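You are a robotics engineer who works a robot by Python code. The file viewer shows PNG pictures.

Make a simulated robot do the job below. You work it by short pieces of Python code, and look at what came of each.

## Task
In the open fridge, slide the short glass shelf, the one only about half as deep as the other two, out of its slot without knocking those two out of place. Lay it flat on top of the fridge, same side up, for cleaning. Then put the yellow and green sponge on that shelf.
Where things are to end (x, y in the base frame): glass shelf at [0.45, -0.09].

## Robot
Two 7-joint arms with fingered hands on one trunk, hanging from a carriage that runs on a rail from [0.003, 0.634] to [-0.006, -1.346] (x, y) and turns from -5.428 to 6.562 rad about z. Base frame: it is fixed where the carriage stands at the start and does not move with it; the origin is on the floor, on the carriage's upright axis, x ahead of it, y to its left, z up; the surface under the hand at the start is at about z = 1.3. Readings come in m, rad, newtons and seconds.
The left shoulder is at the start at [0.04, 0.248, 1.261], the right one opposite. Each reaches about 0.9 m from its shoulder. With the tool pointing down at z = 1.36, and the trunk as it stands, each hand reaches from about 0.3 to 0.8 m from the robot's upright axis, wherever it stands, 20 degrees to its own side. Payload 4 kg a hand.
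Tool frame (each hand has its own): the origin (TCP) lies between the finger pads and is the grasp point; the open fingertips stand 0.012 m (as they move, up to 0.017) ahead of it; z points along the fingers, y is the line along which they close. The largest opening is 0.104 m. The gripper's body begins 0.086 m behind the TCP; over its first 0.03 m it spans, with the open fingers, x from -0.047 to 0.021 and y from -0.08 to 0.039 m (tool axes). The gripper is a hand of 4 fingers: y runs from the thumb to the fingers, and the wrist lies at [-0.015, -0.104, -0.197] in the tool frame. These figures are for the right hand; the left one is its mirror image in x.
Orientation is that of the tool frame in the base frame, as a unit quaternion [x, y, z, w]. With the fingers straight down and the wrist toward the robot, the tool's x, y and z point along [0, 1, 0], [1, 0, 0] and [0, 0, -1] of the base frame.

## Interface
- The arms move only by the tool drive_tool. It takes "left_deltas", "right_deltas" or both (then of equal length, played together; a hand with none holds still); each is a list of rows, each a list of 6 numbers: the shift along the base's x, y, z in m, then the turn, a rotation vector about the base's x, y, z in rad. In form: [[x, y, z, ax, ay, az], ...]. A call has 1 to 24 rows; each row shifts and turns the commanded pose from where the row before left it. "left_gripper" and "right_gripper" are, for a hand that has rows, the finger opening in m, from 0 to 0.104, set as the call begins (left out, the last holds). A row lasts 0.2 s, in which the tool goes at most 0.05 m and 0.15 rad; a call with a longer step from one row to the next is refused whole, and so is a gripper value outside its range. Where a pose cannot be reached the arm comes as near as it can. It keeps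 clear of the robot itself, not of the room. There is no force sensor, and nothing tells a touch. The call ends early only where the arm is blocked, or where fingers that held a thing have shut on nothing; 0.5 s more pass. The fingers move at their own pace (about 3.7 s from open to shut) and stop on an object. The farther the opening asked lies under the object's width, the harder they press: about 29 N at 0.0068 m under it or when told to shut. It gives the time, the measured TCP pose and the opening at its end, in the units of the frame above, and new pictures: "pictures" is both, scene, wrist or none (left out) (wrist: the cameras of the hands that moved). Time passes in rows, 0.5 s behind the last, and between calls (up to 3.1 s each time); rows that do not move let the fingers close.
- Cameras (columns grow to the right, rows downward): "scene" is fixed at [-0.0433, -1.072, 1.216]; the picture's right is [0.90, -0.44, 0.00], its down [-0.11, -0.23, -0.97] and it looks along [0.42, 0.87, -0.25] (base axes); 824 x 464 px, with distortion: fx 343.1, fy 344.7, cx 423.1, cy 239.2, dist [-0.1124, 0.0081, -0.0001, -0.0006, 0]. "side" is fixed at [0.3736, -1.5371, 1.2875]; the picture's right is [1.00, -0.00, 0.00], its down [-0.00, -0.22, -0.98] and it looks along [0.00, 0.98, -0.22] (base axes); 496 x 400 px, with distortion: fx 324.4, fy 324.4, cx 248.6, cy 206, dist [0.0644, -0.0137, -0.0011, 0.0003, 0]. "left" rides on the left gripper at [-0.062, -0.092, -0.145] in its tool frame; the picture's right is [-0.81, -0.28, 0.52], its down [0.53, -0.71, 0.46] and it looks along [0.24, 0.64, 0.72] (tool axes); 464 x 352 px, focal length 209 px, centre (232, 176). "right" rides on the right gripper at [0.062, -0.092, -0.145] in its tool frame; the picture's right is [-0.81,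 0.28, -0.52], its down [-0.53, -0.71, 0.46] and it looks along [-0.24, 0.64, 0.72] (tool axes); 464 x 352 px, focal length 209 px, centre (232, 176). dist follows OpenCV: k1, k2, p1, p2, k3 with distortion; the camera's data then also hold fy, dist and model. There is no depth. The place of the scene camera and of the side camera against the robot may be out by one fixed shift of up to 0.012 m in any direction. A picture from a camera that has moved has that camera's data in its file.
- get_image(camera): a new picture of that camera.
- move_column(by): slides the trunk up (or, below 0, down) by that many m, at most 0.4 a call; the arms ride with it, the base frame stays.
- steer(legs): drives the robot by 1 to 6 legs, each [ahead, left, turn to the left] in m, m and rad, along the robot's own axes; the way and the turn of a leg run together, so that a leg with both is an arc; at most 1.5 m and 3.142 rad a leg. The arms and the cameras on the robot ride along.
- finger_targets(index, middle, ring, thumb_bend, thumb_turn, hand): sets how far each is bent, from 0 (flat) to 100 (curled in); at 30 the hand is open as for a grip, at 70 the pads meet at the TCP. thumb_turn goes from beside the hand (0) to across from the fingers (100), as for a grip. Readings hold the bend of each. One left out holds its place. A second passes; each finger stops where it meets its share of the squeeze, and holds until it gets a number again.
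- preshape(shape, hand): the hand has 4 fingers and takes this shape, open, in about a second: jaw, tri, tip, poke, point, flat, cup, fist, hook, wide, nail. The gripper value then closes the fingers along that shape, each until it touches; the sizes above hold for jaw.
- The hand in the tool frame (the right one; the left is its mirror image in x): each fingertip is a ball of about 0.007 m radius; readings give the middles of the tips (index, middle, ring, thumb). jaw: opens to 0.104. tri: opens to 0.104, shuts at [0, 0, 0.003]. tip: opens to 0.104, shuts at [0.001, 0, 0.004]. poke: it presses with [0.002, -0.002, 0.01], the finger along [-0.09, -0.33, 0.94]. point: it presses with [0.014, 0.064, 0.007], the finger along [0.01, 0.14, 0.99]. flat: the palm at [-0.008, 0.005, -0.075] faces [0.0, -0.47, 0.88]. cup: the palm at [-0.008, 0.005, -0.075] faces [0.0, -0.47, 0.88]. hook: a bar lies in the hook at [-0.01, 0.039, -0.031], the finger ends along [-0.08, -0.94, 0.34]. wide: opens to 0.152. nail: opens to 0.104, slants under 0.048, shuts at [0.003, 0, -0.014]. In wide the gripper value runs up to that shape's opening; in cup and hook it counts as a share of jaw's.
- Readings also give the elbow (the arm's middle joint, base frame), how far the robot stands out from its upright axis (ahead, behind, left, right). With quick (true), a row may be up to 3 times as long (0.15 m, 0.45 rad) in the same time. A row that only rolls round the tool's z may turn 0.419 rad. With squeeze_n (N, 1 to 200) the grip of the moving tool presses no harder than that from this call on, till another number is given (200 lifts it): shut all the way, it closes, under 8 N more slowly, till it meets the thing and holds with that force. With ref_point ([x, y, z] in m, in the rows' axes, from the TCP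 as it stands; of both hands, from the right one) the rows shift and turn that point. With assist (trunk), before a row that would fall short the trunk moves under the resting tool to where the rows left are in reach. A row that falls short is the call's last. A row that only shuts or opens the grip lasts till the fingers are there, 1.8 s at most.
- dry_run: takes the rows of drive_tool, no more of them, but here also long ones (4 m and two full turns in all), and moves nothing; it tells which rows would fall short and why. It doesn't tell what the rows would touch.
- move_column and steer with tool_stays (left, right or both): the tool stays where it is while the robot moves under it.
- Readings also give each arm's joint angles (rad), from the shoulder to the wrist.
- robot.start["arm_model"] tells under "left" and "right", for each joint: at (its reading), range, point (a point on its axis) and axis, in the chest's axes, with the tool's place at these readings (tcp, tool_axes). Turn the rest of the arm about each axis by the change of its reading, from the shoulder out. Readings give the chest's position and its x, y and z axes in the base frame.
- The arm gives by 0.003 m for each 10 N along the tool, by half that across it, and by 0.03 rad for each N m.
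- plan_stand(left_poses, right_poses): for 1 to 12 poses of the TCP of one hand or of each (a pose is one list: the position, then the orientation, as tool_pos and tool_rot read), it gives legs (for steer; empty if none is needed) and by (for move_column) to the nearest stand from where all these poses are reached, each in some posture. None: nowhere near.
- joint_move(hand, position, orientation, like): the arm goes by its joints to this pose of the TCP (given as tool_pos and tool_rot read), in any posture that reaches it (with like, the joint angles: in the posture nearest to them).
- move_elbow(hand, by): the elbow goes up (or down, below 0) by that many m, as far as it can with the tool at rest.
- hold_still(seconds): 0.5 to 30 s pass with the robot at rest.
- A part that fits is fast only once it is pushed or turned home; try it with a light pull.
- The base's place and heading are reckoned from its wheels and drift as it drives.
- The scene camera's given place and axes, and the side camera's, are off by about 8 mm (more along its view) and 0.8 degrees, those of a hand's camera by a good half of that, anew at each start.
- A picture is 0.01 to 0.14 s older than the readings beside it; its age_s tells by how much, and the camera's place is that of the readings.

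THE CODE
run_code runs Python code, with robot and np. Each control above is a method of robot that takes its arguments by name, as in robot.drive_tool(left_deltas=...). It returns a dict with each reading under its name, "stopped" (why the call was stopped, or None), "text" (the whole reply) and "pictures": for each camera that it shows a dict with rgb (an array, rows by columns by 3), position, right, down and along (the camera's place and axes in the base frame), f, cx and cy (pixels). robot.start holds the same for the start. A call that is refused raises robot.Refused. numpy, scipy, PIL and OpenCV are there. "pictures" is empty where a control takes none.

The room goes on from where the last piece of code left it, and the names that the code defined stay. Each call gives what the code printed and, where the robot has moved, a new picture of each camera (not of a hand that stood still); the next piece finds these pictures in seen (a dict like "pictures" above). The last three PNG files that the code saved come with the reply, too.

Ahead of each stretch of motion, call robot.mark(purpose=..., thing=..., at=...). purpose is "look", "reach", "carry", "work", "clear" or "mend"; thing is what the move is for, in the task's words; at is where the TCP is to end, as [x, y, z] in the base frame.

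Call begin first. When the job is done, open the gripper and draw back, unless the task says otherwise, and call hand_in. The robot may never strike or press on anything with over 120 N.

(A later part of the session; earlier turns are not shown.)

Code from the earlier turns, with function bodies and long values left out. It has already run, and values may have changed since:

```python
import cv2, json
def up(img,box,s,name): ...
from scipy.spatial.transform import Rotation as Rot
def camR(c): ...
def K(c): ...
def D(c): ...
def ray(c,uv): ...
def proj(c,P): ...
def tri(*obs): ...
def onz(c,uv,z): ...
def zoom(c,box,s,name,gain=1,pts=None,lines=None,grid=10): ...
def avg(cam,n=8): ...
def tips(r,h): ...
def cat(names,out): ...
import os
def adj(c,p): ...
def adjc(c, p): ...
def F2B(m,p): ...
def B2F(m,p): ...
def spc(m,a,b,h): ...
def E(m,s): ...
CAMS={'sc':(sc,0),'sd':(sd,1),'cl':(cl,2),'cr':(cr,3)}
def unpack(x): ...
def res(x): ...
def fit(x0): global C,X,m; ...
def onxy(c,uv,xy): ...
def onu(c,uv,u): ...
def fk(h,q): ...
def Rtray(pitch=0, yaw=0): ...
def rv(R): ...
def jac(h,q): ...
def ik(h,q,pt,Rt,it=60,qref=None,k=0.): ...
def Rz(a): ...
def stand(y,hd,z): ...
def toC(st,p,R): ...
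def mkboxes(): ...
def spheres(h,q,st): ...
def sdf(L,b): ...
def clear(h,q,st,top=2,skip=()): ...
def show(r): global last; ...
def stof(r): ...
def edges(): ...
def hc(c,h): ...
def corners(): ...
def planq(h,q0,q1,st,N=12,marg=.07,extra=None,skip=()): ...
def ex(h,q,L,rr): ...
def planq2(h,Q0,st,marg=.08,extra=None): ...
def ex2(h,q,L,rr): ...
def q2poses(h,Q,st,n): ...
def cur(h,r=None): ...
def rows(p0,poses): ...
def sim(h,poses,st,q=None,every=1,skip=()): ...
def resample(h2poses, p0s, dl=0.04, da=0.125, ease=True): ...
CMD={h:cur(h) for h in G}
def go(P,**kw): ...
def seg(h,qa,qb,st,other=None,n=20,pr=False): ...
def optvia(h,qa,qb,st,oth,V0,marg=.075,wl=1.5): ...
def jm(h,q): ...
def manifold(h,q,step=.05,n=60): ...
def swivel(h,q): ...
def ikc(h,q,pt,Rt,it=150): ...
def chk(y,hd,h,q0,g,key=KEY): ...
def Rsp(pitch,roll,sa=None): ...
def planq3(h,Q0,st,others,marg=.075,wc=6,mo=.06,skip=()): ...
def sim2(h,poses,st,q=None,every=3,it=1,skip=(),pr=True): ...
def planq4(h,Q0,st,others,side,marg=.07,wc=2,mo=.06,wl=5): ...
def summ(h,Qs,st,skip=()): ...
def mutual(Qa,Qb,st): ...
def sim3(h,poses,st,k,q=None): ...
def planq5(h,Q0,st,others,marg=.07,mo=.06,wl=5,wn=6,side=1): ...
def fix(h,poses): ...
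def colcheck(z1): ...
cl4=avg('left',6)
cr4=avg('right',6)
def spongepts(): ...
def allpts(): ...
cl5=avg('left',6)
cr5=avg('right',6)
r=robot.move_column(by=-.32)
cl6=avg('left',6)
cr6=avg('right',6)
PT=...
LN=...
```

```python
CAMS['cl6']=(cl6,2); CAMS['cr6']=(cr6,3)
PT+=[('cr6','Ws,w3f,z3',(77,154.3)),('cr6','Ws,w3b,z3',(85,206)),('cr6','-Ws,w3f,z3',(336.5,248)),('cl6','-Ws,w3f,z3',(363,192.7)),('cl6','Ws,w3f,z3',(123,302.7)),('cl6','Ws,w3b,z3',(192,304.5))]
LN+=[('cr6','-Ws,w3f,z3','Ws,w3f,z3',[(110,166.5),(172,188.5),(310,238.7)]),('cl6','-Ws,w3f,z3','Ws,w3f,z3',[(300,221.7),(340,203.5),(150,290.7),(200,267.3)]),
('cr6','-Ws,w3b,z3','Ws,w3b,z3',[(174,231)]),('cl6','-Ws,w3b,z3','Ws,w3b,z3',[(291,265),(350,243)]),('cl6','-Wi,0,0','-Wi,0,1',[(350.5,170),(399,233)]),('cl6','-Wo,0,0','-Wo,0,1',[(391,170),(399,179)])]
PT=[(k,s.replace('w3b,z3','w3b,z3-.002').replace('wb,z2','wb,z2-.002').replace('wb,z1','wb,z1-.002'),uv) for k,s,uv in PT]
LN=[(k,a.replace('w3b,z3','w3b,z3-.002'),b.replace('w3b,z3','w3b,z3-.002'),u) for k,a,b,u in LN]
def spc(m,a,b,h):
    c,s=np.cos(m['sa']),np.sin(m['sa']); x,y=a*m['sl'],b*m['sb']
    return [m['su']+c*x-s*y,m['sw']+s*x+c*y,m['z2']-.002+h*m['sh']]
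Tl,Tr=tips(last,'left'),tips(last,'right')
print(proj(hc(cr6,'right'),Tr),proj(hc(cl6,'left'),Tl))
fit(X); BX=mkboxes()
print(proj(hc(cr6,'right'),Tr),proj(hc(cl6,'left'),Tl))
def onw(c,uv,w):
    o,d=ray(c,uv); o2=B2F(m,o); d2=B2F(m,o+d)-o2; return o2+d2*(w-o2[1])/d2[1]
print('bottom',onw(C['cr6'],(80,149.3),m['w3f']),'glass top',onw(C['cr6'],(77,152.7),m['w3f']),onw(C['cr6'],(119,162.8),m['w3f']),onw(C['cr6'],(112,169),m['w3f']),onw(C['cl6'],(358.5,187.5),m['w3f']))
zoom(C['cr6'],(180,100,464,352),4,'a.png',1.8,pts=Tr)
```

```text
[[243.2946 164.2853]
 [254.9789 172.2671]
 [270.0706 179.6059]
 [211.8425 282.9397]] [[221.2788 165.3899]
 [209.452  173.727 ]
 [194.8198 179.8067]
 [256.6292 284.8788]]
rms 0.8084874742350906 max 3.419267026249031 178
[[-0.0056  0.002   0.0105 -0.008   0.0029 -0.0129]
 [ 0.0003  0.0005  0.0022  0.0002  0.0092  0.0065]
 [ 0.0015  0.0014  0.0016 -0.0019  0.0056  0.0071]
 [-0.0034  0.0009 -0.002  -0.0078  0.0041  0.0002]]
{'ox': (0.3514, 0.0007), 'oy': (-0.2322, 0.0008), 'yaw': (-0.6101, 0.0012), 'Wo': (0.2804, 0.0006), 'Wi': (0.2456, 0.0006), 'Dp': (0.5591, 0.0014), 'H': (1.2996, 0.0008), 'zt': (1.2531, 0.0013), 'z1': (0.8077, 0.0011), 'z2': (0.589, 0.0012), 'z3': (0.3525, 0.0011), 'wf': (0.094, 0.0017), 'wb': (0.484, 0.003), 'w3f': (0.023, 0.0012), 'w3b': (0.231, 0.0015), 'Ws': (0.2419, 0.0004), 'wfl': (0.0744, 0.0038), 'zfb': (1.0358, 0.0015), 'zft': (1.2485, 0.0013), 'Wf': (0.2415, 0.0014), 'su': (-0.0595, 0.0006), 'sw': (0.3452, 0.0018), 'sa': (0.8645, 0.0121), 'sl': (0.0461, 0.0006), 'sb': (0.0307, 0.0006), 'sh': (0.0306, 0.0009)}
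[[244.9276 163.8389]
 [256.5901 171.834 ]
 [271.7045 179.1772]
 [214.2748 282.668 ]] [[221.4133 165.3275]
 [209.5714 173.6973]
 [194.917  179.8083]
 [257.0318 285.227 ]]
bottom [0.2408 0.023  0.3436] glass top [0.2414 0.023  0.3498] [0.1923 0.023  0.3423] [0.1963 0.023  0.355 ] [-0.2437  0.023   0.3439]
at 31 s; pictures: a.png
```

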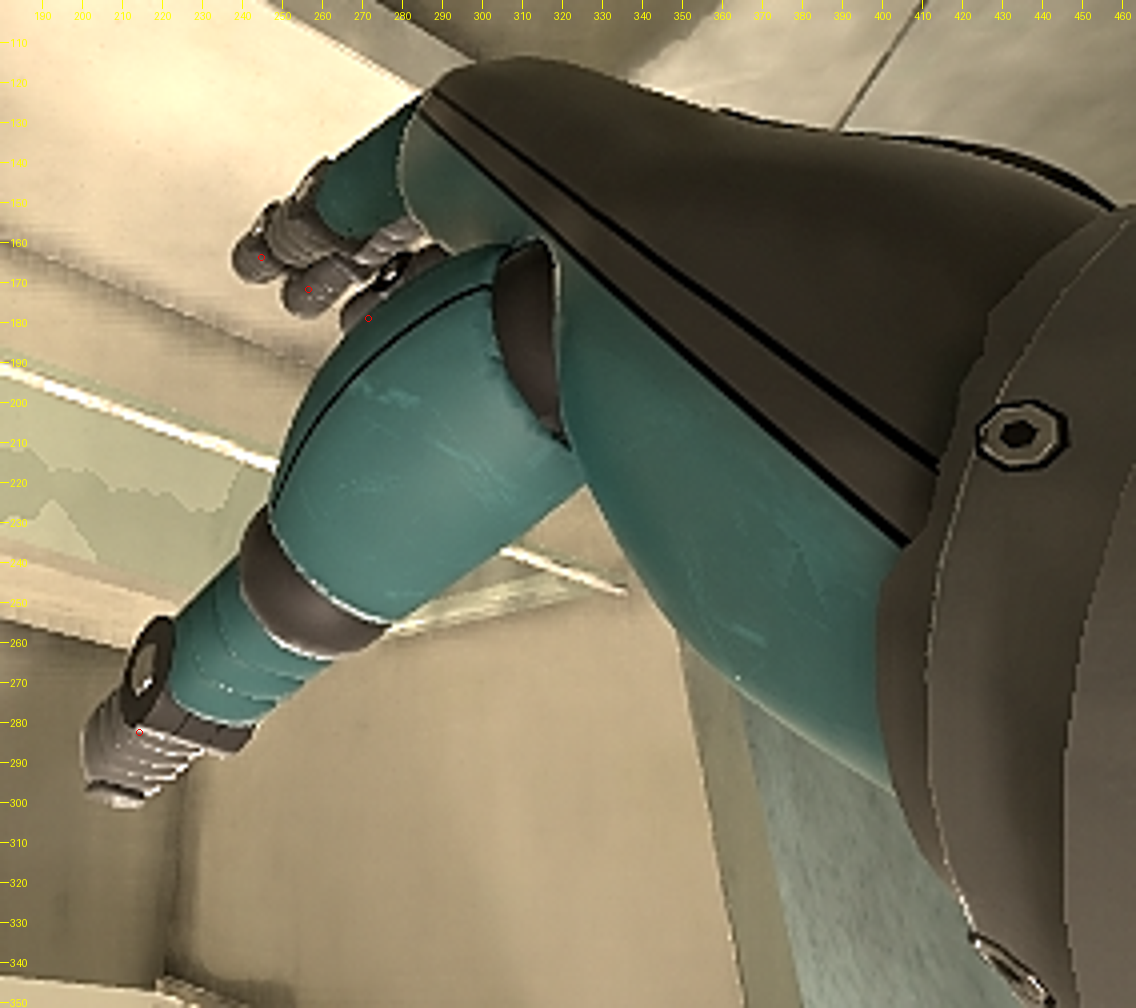

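```python
st=stof(last)
G={'left':(-.128,np.radians(6)),'right':(.118,np.radians(-11))}
ZG=.3467; DG=.054; WG=m['w3f']+DG
from scipy.spatial.transform import Slerp
from scipy.interpolate import PchipInterpolator
def spline(p0,keys,n=60,ts=None):
    Ks=[p0]+list(keys); ts=np.arange(len(Ks)) if ts is None else np.array(ts,float); t=np.linspace(0,ts[-1],n+1)[1:]
    Pp=PchipInterpolator(ts,B2F(m,[k[0] for k in Ks]))(t); Rr=Slerp(ts,Rot.from_matrix([k[1] for k in Ks]))(t).as_matrix()
    return list(zip(F2B(m,Pp),Rr))
def tray(h,du,w,z,pitch=0):  # rigid pair pose, pitch about the shelf's long axis (negative = far edge up)
    R=Rz(m['yaw'])@Rot.from_euler('x',-pitch).as_matrix()@Rz(-m['yaw'])@Rtray(0,G[h][1]).as_matrix()
    return F2B(m,[G[h][0]+du,w,z]),R
PAp=resample({h:spline(CMD[h],[tray(h,0,-.01,ZG),tray(h,0,WG,ZG)],ts=[0,1.4,2.2]) for h in G},CMD,dl=.03,da=.08); print(len(PAp['left']))
for h in G:
    Q=sim3(h,PAp[h],st,.055); print(h,'approach',summ(h,Q,st))
    p=tray(h,0,WG,ZG)
    Q=sim3(h,spline(p,[tray(h,0,-.185,ZG+.006,-.08)],14),st,.055,Q[-1]); print(h,'pull',summ(h,Q,st))
    Q=sim3(h,spline(tray(h,0,-.185,ZG+.006,-.08),[tray(h,-.065,-.195,.37,-.12)],5),st,.055,Q[-1]); print(h,'left',summ(h,Q,st))
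    print(sorted(sum([clear(h,Q[-1],(np.r_[st[0][:2],z],st[1])) for z in np.linspace(.89,1.63,25)],[]))[:1])
    hi=(np.r_[st[0][:2],1.635],st[1])
    Q=sim3(h,spline(tray(h,-.065,-.195,.37+.743,-.12),[tray(h,-.02,-.19,1.25,-.12),tray(h,0,-.17,1.33,-.12),tray(h,0,-.025,1.325,-.08)],20),hi,.055,Q[-1]); print(h,'up',summ(h,Q,hi),Q.max(0),Q.min(0))
print(robot.dry_run(**{h+'_deltas':rows(CMD[h],PAp[h]) for h in G})['text'][:100])
```

```text
26
left approach ([('lwall', (0.076, 'cam')), ('wall', (0.156, 'elbow')), ('s2', (0.158, 'thumb')), ('freezer', (0.169, 'thumb'))], array([ 0.28, -0.08, -0.55,  0.97,  2.33,  0.64,  1.21]), np.float64(0.15))
left pull ([('lwall', (0.091, 'cam')), ('wall', (0.117, 'elbow')), ('s2', (0.174, 'thumb')), ('bot', (0.19, 'tip'))], array([-0.4 ,  0.13, -0.7 ,  1.62,  1.88,  0.8 ,  1.5 ]), np.float64(0.08))
left left ([('wall', (0.062, 'elbow')), ('lwall', (0.183, 'tip')), ('bot', (0.265, 'tip'))], array([-0.47,  0.3 , -0.65,  1.77,  1.9 ,  0.76,  1.55]), np.float64(0.03))
[(0.062, 'wall', 'elbow')]
left up ([('top', (0.009, 'tip')), ('wall', (0.058, 'elbow')), ('freezer', (0.06, 'tip')), ('lwall', (0.105, 'tip'))], array([-0.01,  0.07, -0.64,  2.01,  2.52,  1.19,  0.76]), np.float64(0.08)) [-0.0149  0.2969 -0.6352  2.3054  2.5189  1.2077  1.466 ] [-0.5149  0.0666 -0.8079  1.851   1.9469  0.7925  0.7608]
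right approach ([('bin2', (0.035, 'cam')), ('bin1', (0.064, 'cam')), ('door', (0.073, 'cam')), ('rwall', (0.096, 'cam'))], array([ 0.23,  0.01, -0.45,  1.08,  2.39,  0.64,  1.15]), np.float64(0.14))
right pull ([('bin2', (0.034, 'cam')), ('door', (0.081, 'cam')), ('bin1', (0.108, 'upper')), ('rwall', (0.113, 'tip'))], array([-0.48,  0.21, -0.56,  1.72,  1.93,  0.74,  1.52]), np.float64(0.07))
right left ([('bin2', (0.105, 'thumb')), ('bin1', (0.127, 'upper')), ('bin3', (0.135, 'tip'))], array([-0.45,  0.11, -0.67,  1.67,  1.79,  0.84,  1.56]), np.float64(0.03))
[(0.126, 'bin1', 'upper')]
right up ([('top', (0.007, 'tip')), ('freezer', (0.057, 'tip')), ('door', (0.113, 'tip')), ('rwall', (0.115, 'tip'))], array([-0.05,  0.21, -0.53,  2.1 ,  2.61,  1.21,  0.8 ]), np.float64(0.09)) [-0.0469  0.3093 -0.5307  2.4137  2.6117  1.2114  1.4784] [-0.567   0.1354 -0.6624  1.7752  1.8465  0.8469  0.8029]
Traceback (most recent call last):
  File "code33", line 23, in <module>
    print(robot.dry_run(**{h+'_deltas':rows(CMD[h],PAp[h]) for h in G})['text'][:100])
          ~~~~~~~~~~~~~^^^^^^^^^^^^^^^^^^^^^^^^^^^^^^^^^^^^^^^^^^^^^^^^
Refused: the rows must be a list of 1 to 24 entries
at 31 s; pictures: none, as the robot has not moved
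```

```python
G={'left':(-.128,np.radians(6)),'right':(.112,np.radians(-11))}
PAp=resample({h:spline(CMD[h],[tray(h,0,-.01,ZG),tray(h,0,WG,ZG)],ts=[0,1.4,2.2]) for h in G},CMD,dl=.025,da=.09,ease=False)
print(len(PAp['left']),[np.linalg.norm(rv(CMD[h][1]@PAp[h][-1][1].T)) for h in G]); print(np.array(rows(CMD['left'],PAp['left'])))
print(tray('left',0,0,0)[1],Rtray(0,0).as_matrix())
```

```text
29 [np.float64(0.15839362184901784), np.float64(0.2512873682849606)]
[[ 0.0016  0.0021 -0.0227  0.0019  0.0012  0.0033]
 [ 0.0016  0.0022 -0.0227  0.0019  0.0012  0.0033]
 [ 0.0016  0.0022 -0.0226  0.0019  0.0012  0.0033]
 [ 0.0016  0.0023 -0.0226  0.0019  0.0012  0.0034]
 [ 0.0017  0.0023 -0.0226  0.0019  0.0013  0.0034]
 [ 0.0017  0.0024 -0.0226  0.002   0.0013  0.0034]
 [ 0.0018  0.0024 -0.0226  0.002   0.0013  0.0035]
 [ 0.0018  0.0025 -0.0226  0.002   0.0013  0.0035]
 [ 0.0019  0.0026 -0.0226  0.0021  0.0013  0.0036]
 [ 0.0019  0.0026 -0.0226  0.0021  0.0014  0.0037]
 [ 0.002   0.0027 -0.0226  0.0022  0.0014  0.0038]
 [ 0.002   0.0028 -0.0226  0.0022  0.0014  0.0039]
 [ 0.0021  0.0029 -0.0226  0.0023  0.0015  0.004 ]
 [ 0.0022  0.003  -0.0225  0.0023  0.0015  0.0041]
 [ 0.0023  0.0032 -0.0225  0.0024  0.0016  0.0042]
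 [ 0.0024  0.0033 -0.0225  0.0025  0.0016  0.0044]
 [ 0.0025  0.0035 -0.0225  0.0026  0.0017  0.0046]
 [ 0.0027  0.0037 -0.0224  0.0027  0.0018  0.0048]
 [ 0.0029  0.004  -0.0224  0.0029  0.0019  0.0051]
 [ 0.0031  0.0043 -0.0223  0.0031  0.002   0.0055]
 [ 0.0034  0.0048 -0.0222  0.0034  0.0022  0.006 ]
 [ 0.0038  0.0054 -0.022   0.0038  0.0025  0.0066]
 [ 0.0044  0.0063 -0.0218  0.0044  0.0028  0.0077]
 [ 0.0056  0.0079 -0.0211  0.0055  0.0035  0.0095]
 [ 0.0085  0.0121 -0.0185  0.0082  0.0053  0.0143]
 [ 0.0136  0.0194 -0.003   0.0047  0.003   0.0082]
 [ 0.0139  0.0199  0.      0.      0.      0.    ]
 [ 0.0137  0.0196  0.      0.      0.      0.    ]
 [ 0.0135  0.0193  0.      0.      0.      0.    ]]
[[ 0.875   0.      0.4841]
 [-0.4841  0.      0.875 ]
 [ 0.     -1.      0.    ]] [[ 0.8196  0.      0.5729]
 [-0.5729  0.      0.8196]
 [ 0.     -1.     -0.    ]]
at 31 s; pictures: none, as the robot has not moved
```

```python
for h in G: CMD[h]=(CMD[h][0]+[0,0,-.52],CMD[h][1]); print(CMD[h][0]-cur(h)[0])
def go(P,dry=True,**kw):
    for h in P: assert np.linalg.norm(CMD[h][0]-cur(h)[0])<.015
    a={h+'_deltas':rows(CMD[h],P[h]) for h in P}
    if dry:
        d=robot.dry_run(**a)
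        assert 'every row is in reach' in d['text'],d['text']
    r=robot.drive_tool(**a,**kw); show(r)
    for h in P:
        CMD[h]=P[h][-1] if r['stopped'] is None else cur(h)
        p,R=cur(h); print(h,'errF',(Rz(-m['yaw'])@(p-P[h][-1][0])).round(4),(Rz(-m['yaw'])@rv(R@P[h][-1][1].T)).round(3))
    return r
def col(by):
    r=robot.move_column(by=float(by)); show(r)
    for h in CMD:
        CMD[h]=(CMD[h][0]+[0,0,by],CMD[h][1])
    assert r['stopped'] is None
    return r
PAp=resample({h:spline(CMD[h],[tray(h,0,-.01,ZG),tray(h,0,WG,ZG)],ts=[0,1.4,2.2]) for h in G},CMD,dl=.022,da=.09); print(len(PAp['left']))
for h in G: print(summ(h,sim3(h,PAp[h],st,.055),st))
robot.mark(purpose='reach',thing='short glass shelf',at=[float(v) for v in PAp['right'][-1][0]])
r=go(PAp,left_gripper=.05,right_gripper=.05)
cl7=avg('left',6); cr7=avg('right',6)
zoom(hc(cr7,'right'),(0,0,464,352),2,'c1.png',1.8,lines=edges()[-4:],grid=20);zoom(hc(cl7,'left'),(0,0,464,352),2,'c2.png',1.8,lines=edges()[-4:],grid=20);cat(['c1.png','c2.png'],'c.png');os.remove('c1.png'); os.remove('c2.png')
sd7=adjc(avg('side',6),X[6:12]); zoom(sd7,(190,280,300,390),8,'a.png',1.8,pts=np.vstack([tips(last,'left'),tips(last,'right')]))
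```

```text
[-0.0002 -0.0004 -0.0006]
[ 0.0006  0.0007 -0.0015]
13
([('lwall', (0.076, 'cam')), ('wall', (0.104, 'elbow')), ('s2', (0.172, 'thumb')), ('bot', (0.189, 'tip'))], array([ 0.31, -0.03, -0.65,  0.97,  2.38,  0.68,  1.26]), np.float64(0.08))
([('bin2', (0.041, 'cam')), ('bin1', (0.073, 'upper')), ('door', (0.078, 'cam'))], array([ 0.3 ,  0.11, -0.67,  1.07,  2.48,  0.72,  1.3 ]), np.float64(0.08))
stopped None t 34.4 base [-0.0049, -0.6619, 0.96] chest [-0.004, -0.6617, 0.8918] [-0.013, 0.75]
left F [-0.1272  0.0772  0.3476] w 0.0497 [51.0, 51.0, 51.0, 51.0, 100.0] q [0.323, -0.016, -0.681, 0.981, 2.407, 0.691, 1.276] elb [-0.0923, -0.3973, 0.5932]
right F [0.1117 0.078  0.3476] w 0.0494 [51.0, 51.0, 51.0, 50.0, 100.0] q [0.323, 0.148, -0.74, 1.086, 2.527, 0.747, 1.332] elb [0.3176, -0.6826, 0.5931]
left errF [0.0008 0.0002 0.0009] [-0.    -0.003 -0.001]
right errF [-0.0003  0.001   0.0009] [-0.002  0.001  0.005]
at 34 s; pictures: scene, right, left, side, c.png, a.png
```

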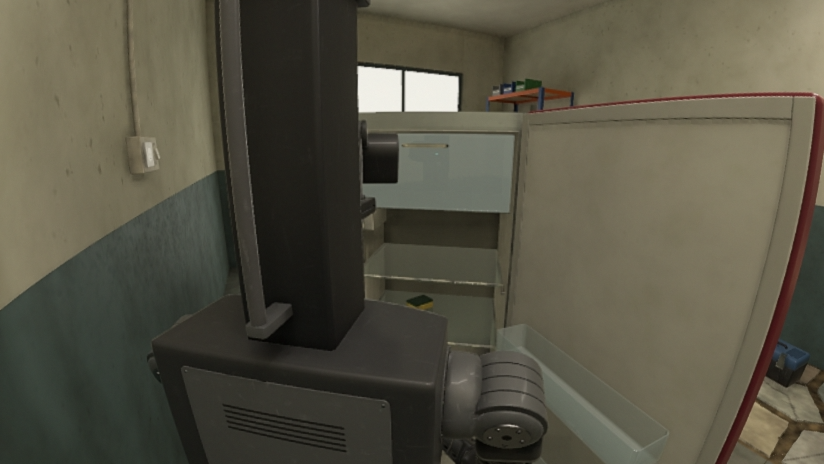

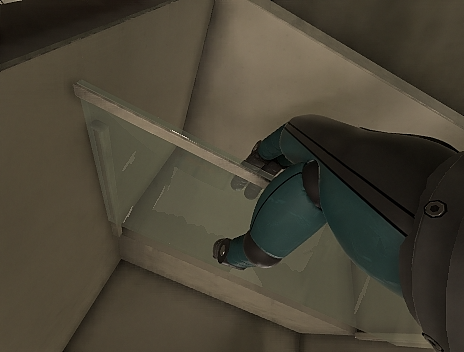

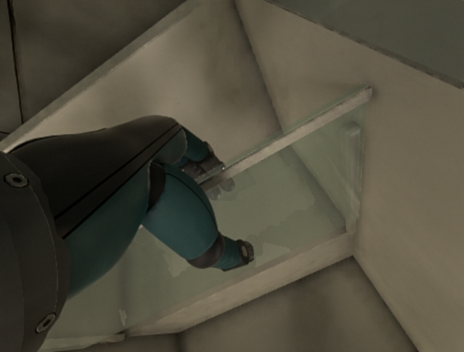

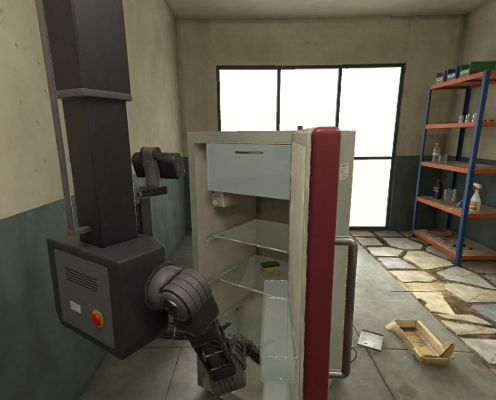

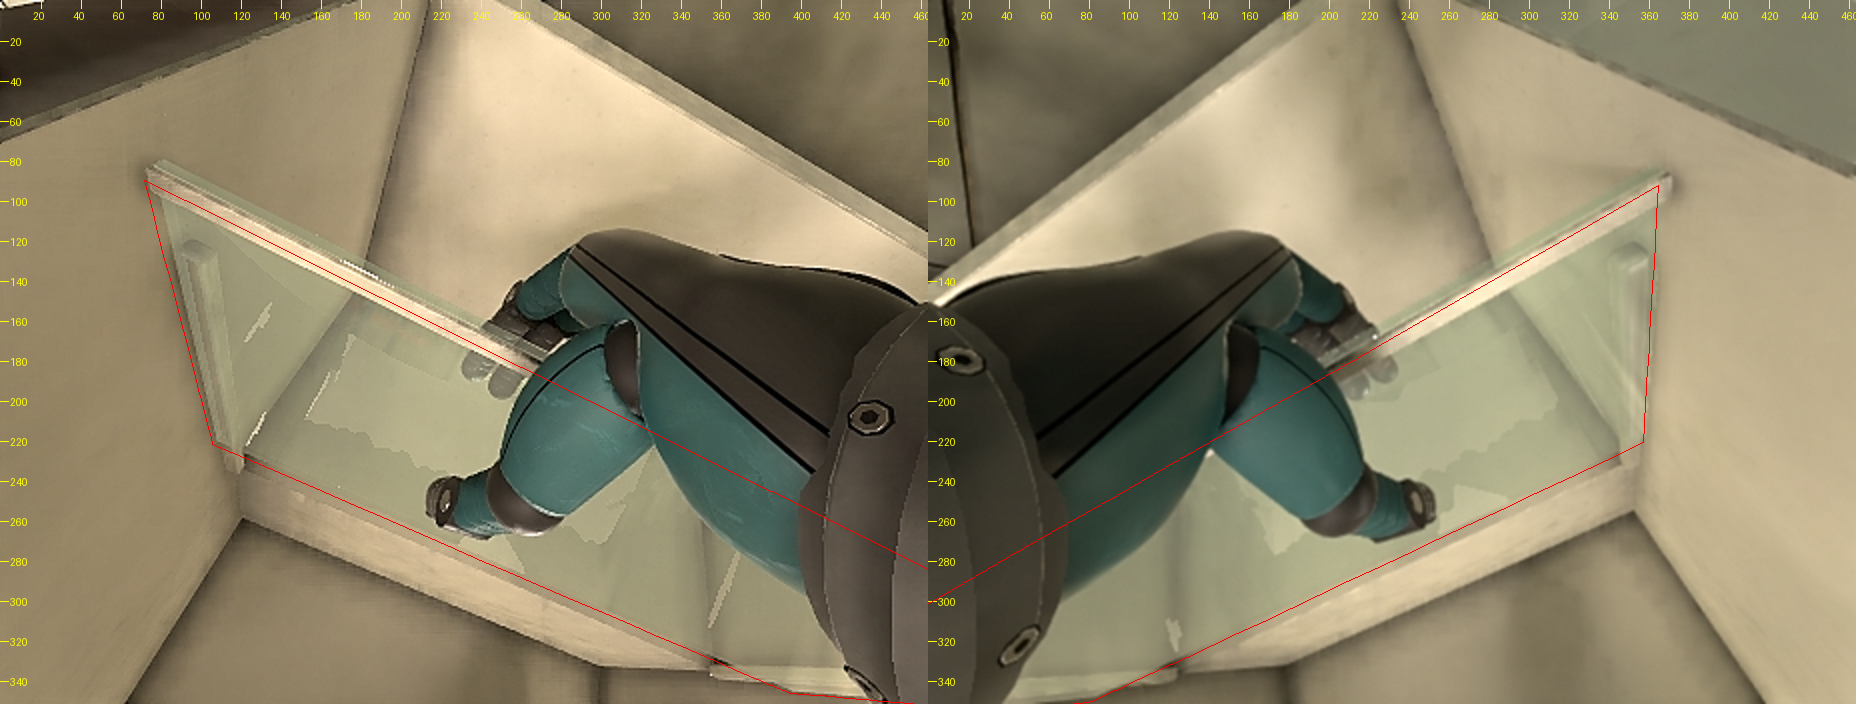

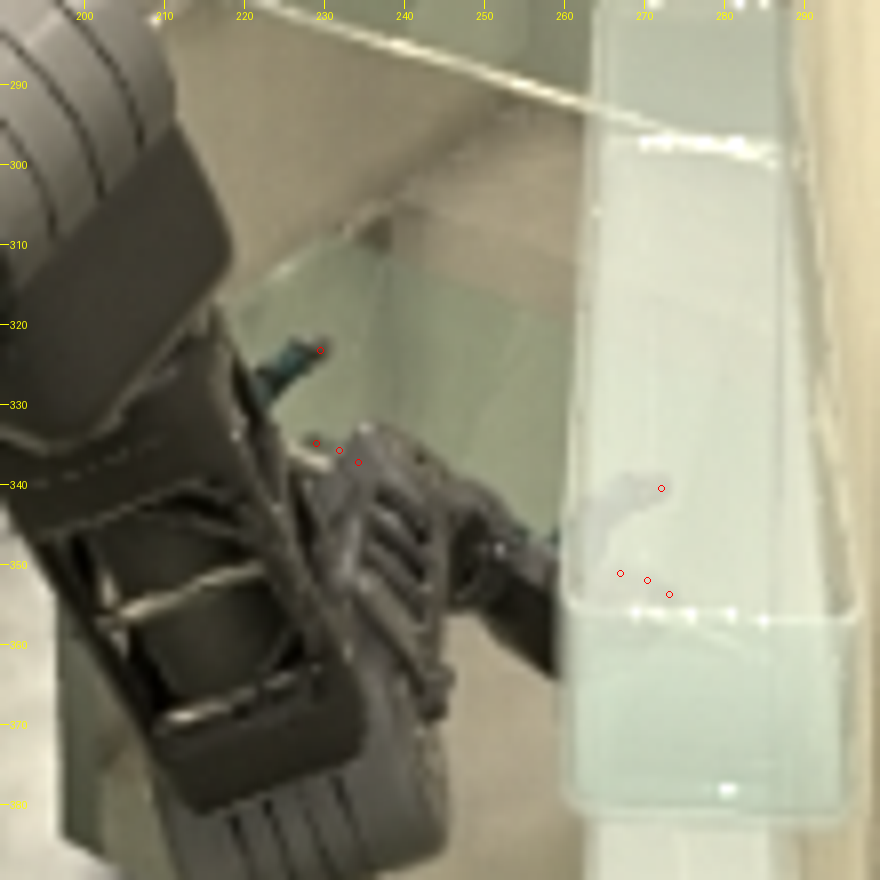

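```python
r=go({h:[CMD[h]]*2 for h in G},dry=False,left_gripper=0.,right_gripper=0.)
for h in G: print(r[h+'_fingertips'],B2F(m,tips(r,h)))
def pair(name='c.png',lines=None,pts=None,gain=1.8,n=4):
    global pl,pr
    pl=hc(avg('left',n),'left'); pr=hc(avg('right',n),'right')
    zoom(pr,(0,0,464,352),2,'c1.png',gain,lines=lines,pts=pts,grid=20);zoom(pl,(0,0,464,352),2,'c2.png',gain,lines=lines,pts=pts,grid=20);cat(['c1.png','c2.png'],name);os.remove('c1.png'); os.remove('c2.png')
pair(lines=edges()[-4:])
```

```text
stopped None t 37.4 base [-0.0049, -0.6619, 0.96] chest [-0.0042, -0.6618, 0.8918] [-0.013, 0.75]
left F [-0.1284  0.0747  0.3458] w 0.0001 [70.0, 70.0, 70.0, 70.0, 100.0] q [0.323, -0.016, -0.682, 0.979, 2.407, 0.696, 1.274] elb [-0.0923, -0.3973, 0.5932]
right F [0.112  0.0778 0.3475] w 0.0033 [70.0, 69.0, 69.0, 70.0, 100.0] q [0.325, 0.148, -0.742, 1.086, 2.529, 0.749, 1.328] elb [0.3176, -0.6826, 0.5931]
left errF [-0.0004 -0.0023 -0.0009] [-0.003  0.003  0.001]
right errF [-0.      0.0009  0.0008] [-0.002 -0.003  0.006]
[[-0.0045, 0.0058, 0.0038], [0.0126, 0.006, 0.0039], [0.0287, 0.0062, 0.0004], [-0.0001, -0.0066, 0.0033]] [[-0.1332  0.0779  0.34  ]
 [-0.1163  0.0798  0.3397]
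 [-0.0999  0.0781  0.3395]
 [-0.1288  0.0779  0.3524]]
[[0.006, 0.0081, 0.0028], [-0.0111, 0.0093, 0.0032], [-0.0272, 0.0092, -0.0002], [-0.0001, -0.0055, 0.002]] [[0.1184 0.0795 0.3394]
 [0.1017 0.083  0.3382]
 [0.0853 0.0826 0.3382]
 [0.1122 0.0798 0.353 ]]
at 37 s; pictures: scene, right, left, side, c.png
```

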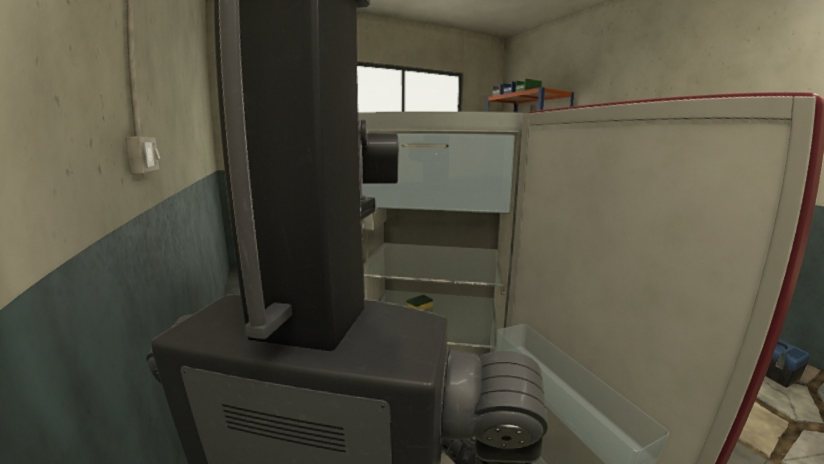

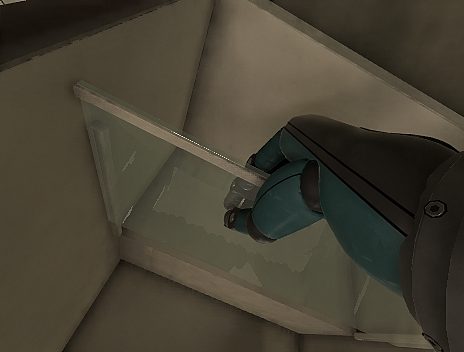

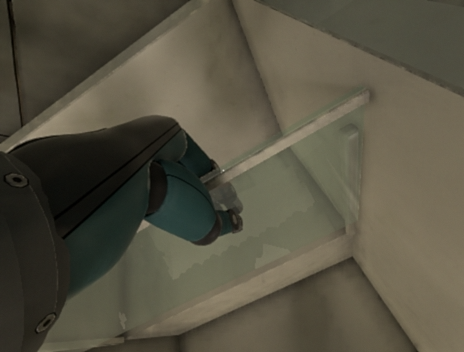

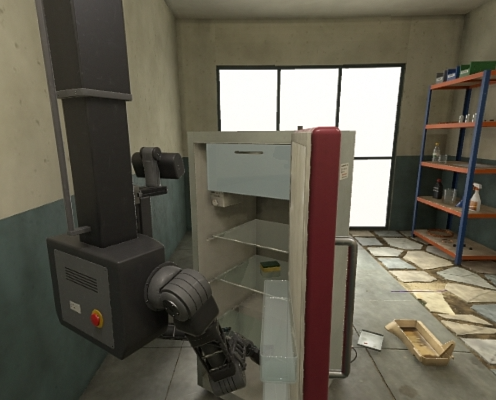

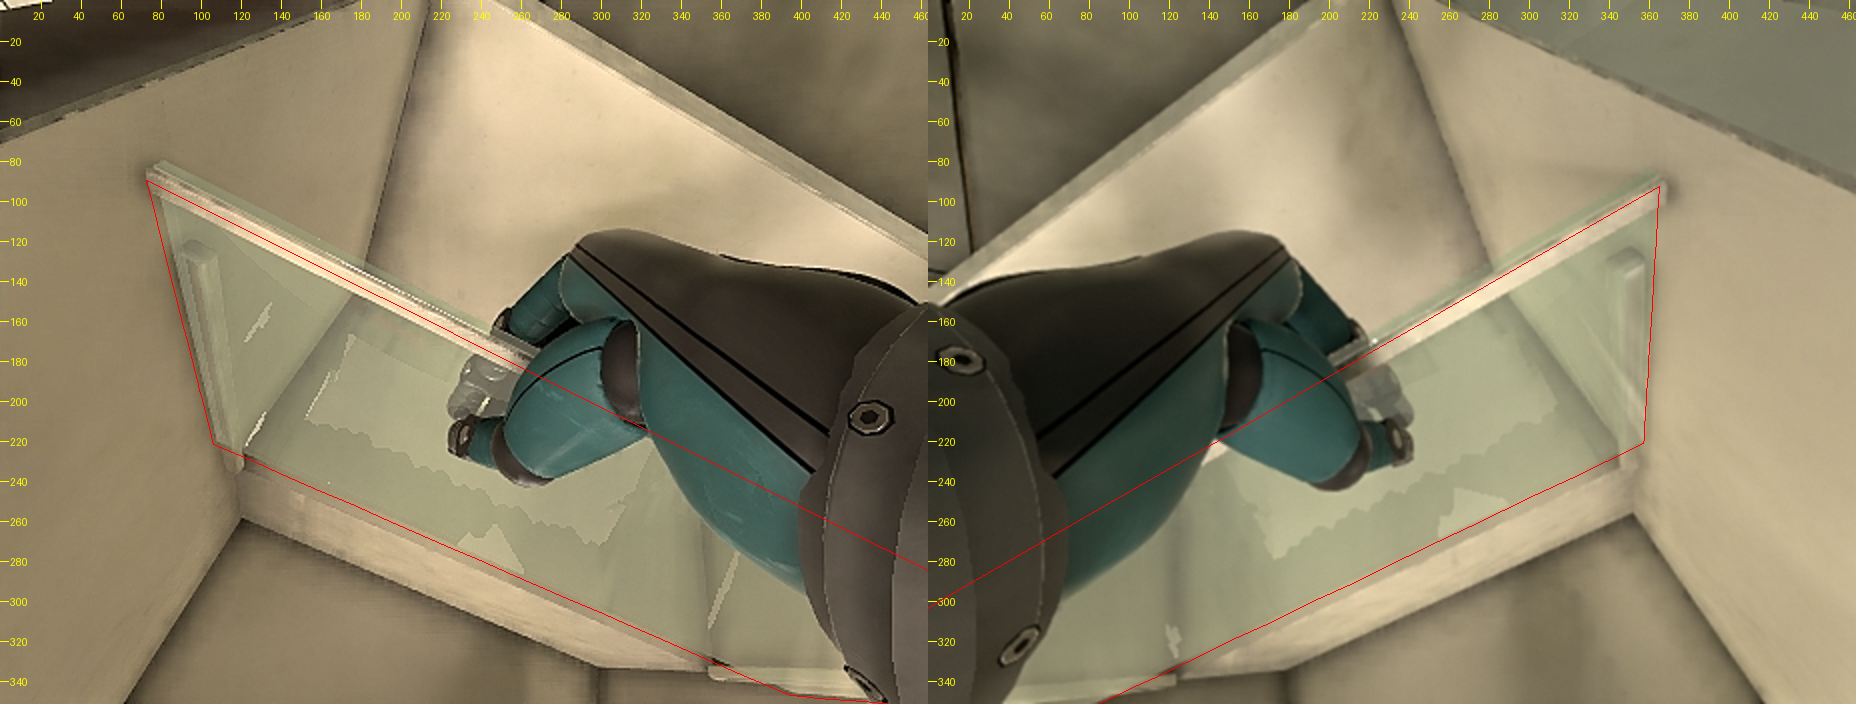

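```python
pl0,pr0=pl,pr
def line(keys,dl=.012,da=.03,ease=True,ts=None):
    return resample({h:spline(CMD[h],[tray(h,*k) for k in keys],ts=ts) for h in G},CMD,dl=dl,da=da,ease=ease)
robot.mark(purpose='work',thing='short glass shelf',at=[float(v) for v in tray('right',0,-.185,ZG+.01)[0]])
r=go(line([(0,WG-.08,ZG+.006,-.14)]))
for h in G: print(r[h+'_fingertips'])
def shelf_lines(du,wt,z,pitch,D=DG):
    Pq=np.array([[-m['Ws'],-D,.0058],[m['Ws'],-D,.0058],[m['Ws'],.208-D,.0038],[-m['Ws'],.208-D,.0038]])
    Pq=F2B(m,Rot.from_euler('x',-pitch).apply(Pq)+[du,wt,z]); return [(Pq[i],Pq[(i+1)%4]) for i in range(4)]
pair(lines=shelf_lines(0,WG-.08,ZG+.006,0))
```

```text
stopped None t 39.5 base [-0.0049, -0.6619, 0.96] chest [-0.003, -0.6631, 0.8897] [-0.013, 0.75]
left F [-0.1305 -0.0047  0.3531] w 0.0001 [70.0, 70.0, 70.0, 70.0, 100.0] q [0.098, 0.084, -0.749, 1.234, 2.117, 0.75, 1.508] elb [-0.1582, -0.4403, 0.5691]
right F [ 0.1115 -0.0045  0.3533] w 0.0032 [70.0, 69.0, 69.0, 71.0, 100.0] q [0.101, 0.236, -0.771, 1.323, 2.227, 0.801, 1.567] elb [0.2991, -0.7572, 0.5748]
left errF [-0.0025 -0.0016  0.0004] [-0.006  0.005  0.001]
right errF [-0.0005 -0.0015  0.0006] [-0.006 -0.004  0.004]
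[[-0.0063, 0.0047, 0.0029], [0.0126, 0.006, 0.0039], [0.028, 0.0066, 0.0012], [0.0, -0.008, 0.0027]]
[[0.0038, 0.0081, 0.0036], [-0.0111, 0.0093, 0.0032], [-0.0272, 0.0092, -0.0002], [0.0007, -0.006, 0.0022]]
at 39 s; pictures: scene, right, left, side, c.png
```

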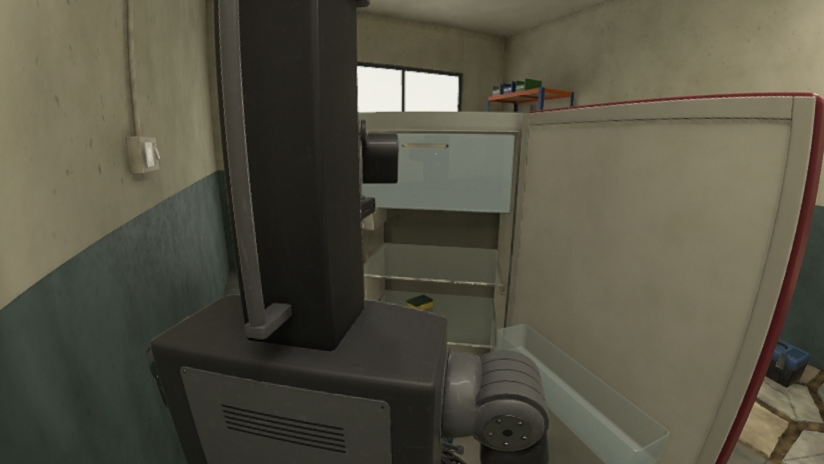

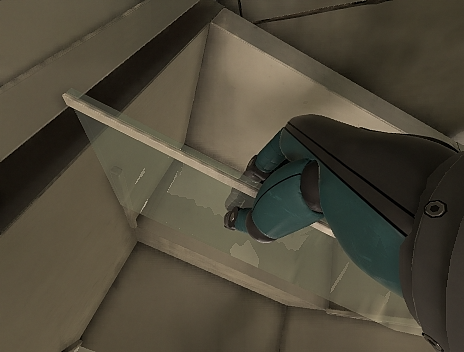

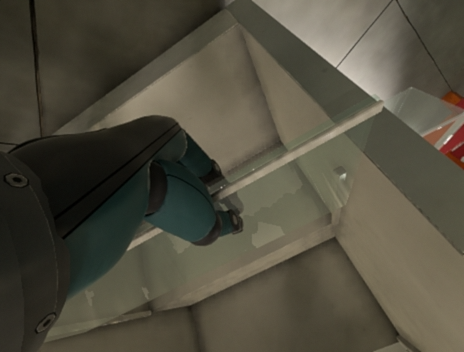

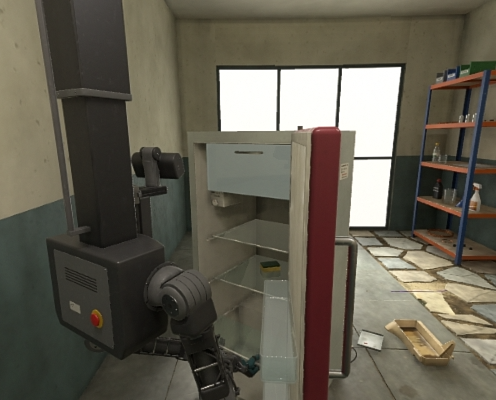

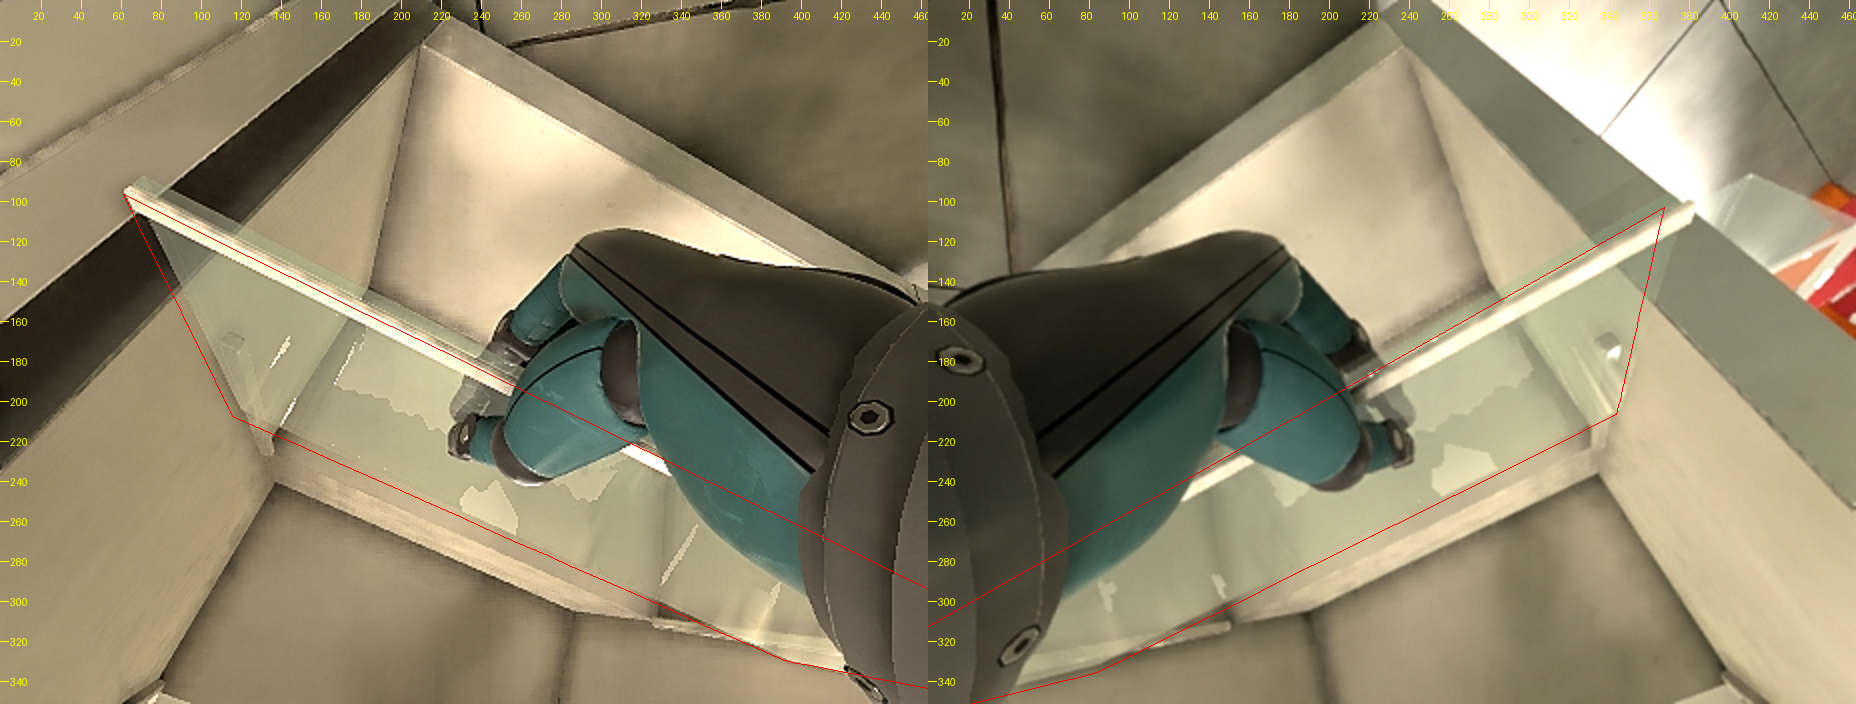

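```python
def quad(cr_,cl_,name,boxr=(50,70,170,240),boxl=(290,70,410,240),s=6,**k):
    zoom(cr_,boxr,s,'c1.png',2.0,**k);zoom(cl_,boxl,s,'c2.png',2.0,**k);cat(['c1.png','c2.png'],name);os.remove('c1.png'); os.remove('c2.png')
quad(cr7,cl7,'a.png'); quad(pr,pl,'b.png')
def green(c):
    a=c['rgb'].astype(float); g=(a[...,1]-a[...,0])/(a[...,1]+a[...,0]+1); g=cv2.GaussianBlur(g,(0,0),.7)
    c=dict(c); c['rgb']=np.repeat(np.clip((g+.06)/.12*255,0,255)[...,None],3,2); return c
zoom(green(pr),(0,0,464,352),2,'c1.png',1,grid=20);zoom(green(pl),(0,0,464,352),2,'c2.png',1,grid=20);cat(['c1.png','c2.png'],'c.png');os.remove('c1.png'); os.remove('c2.png')
```

```text
at 39 s; pictures: a.png, b.png, c.png
```

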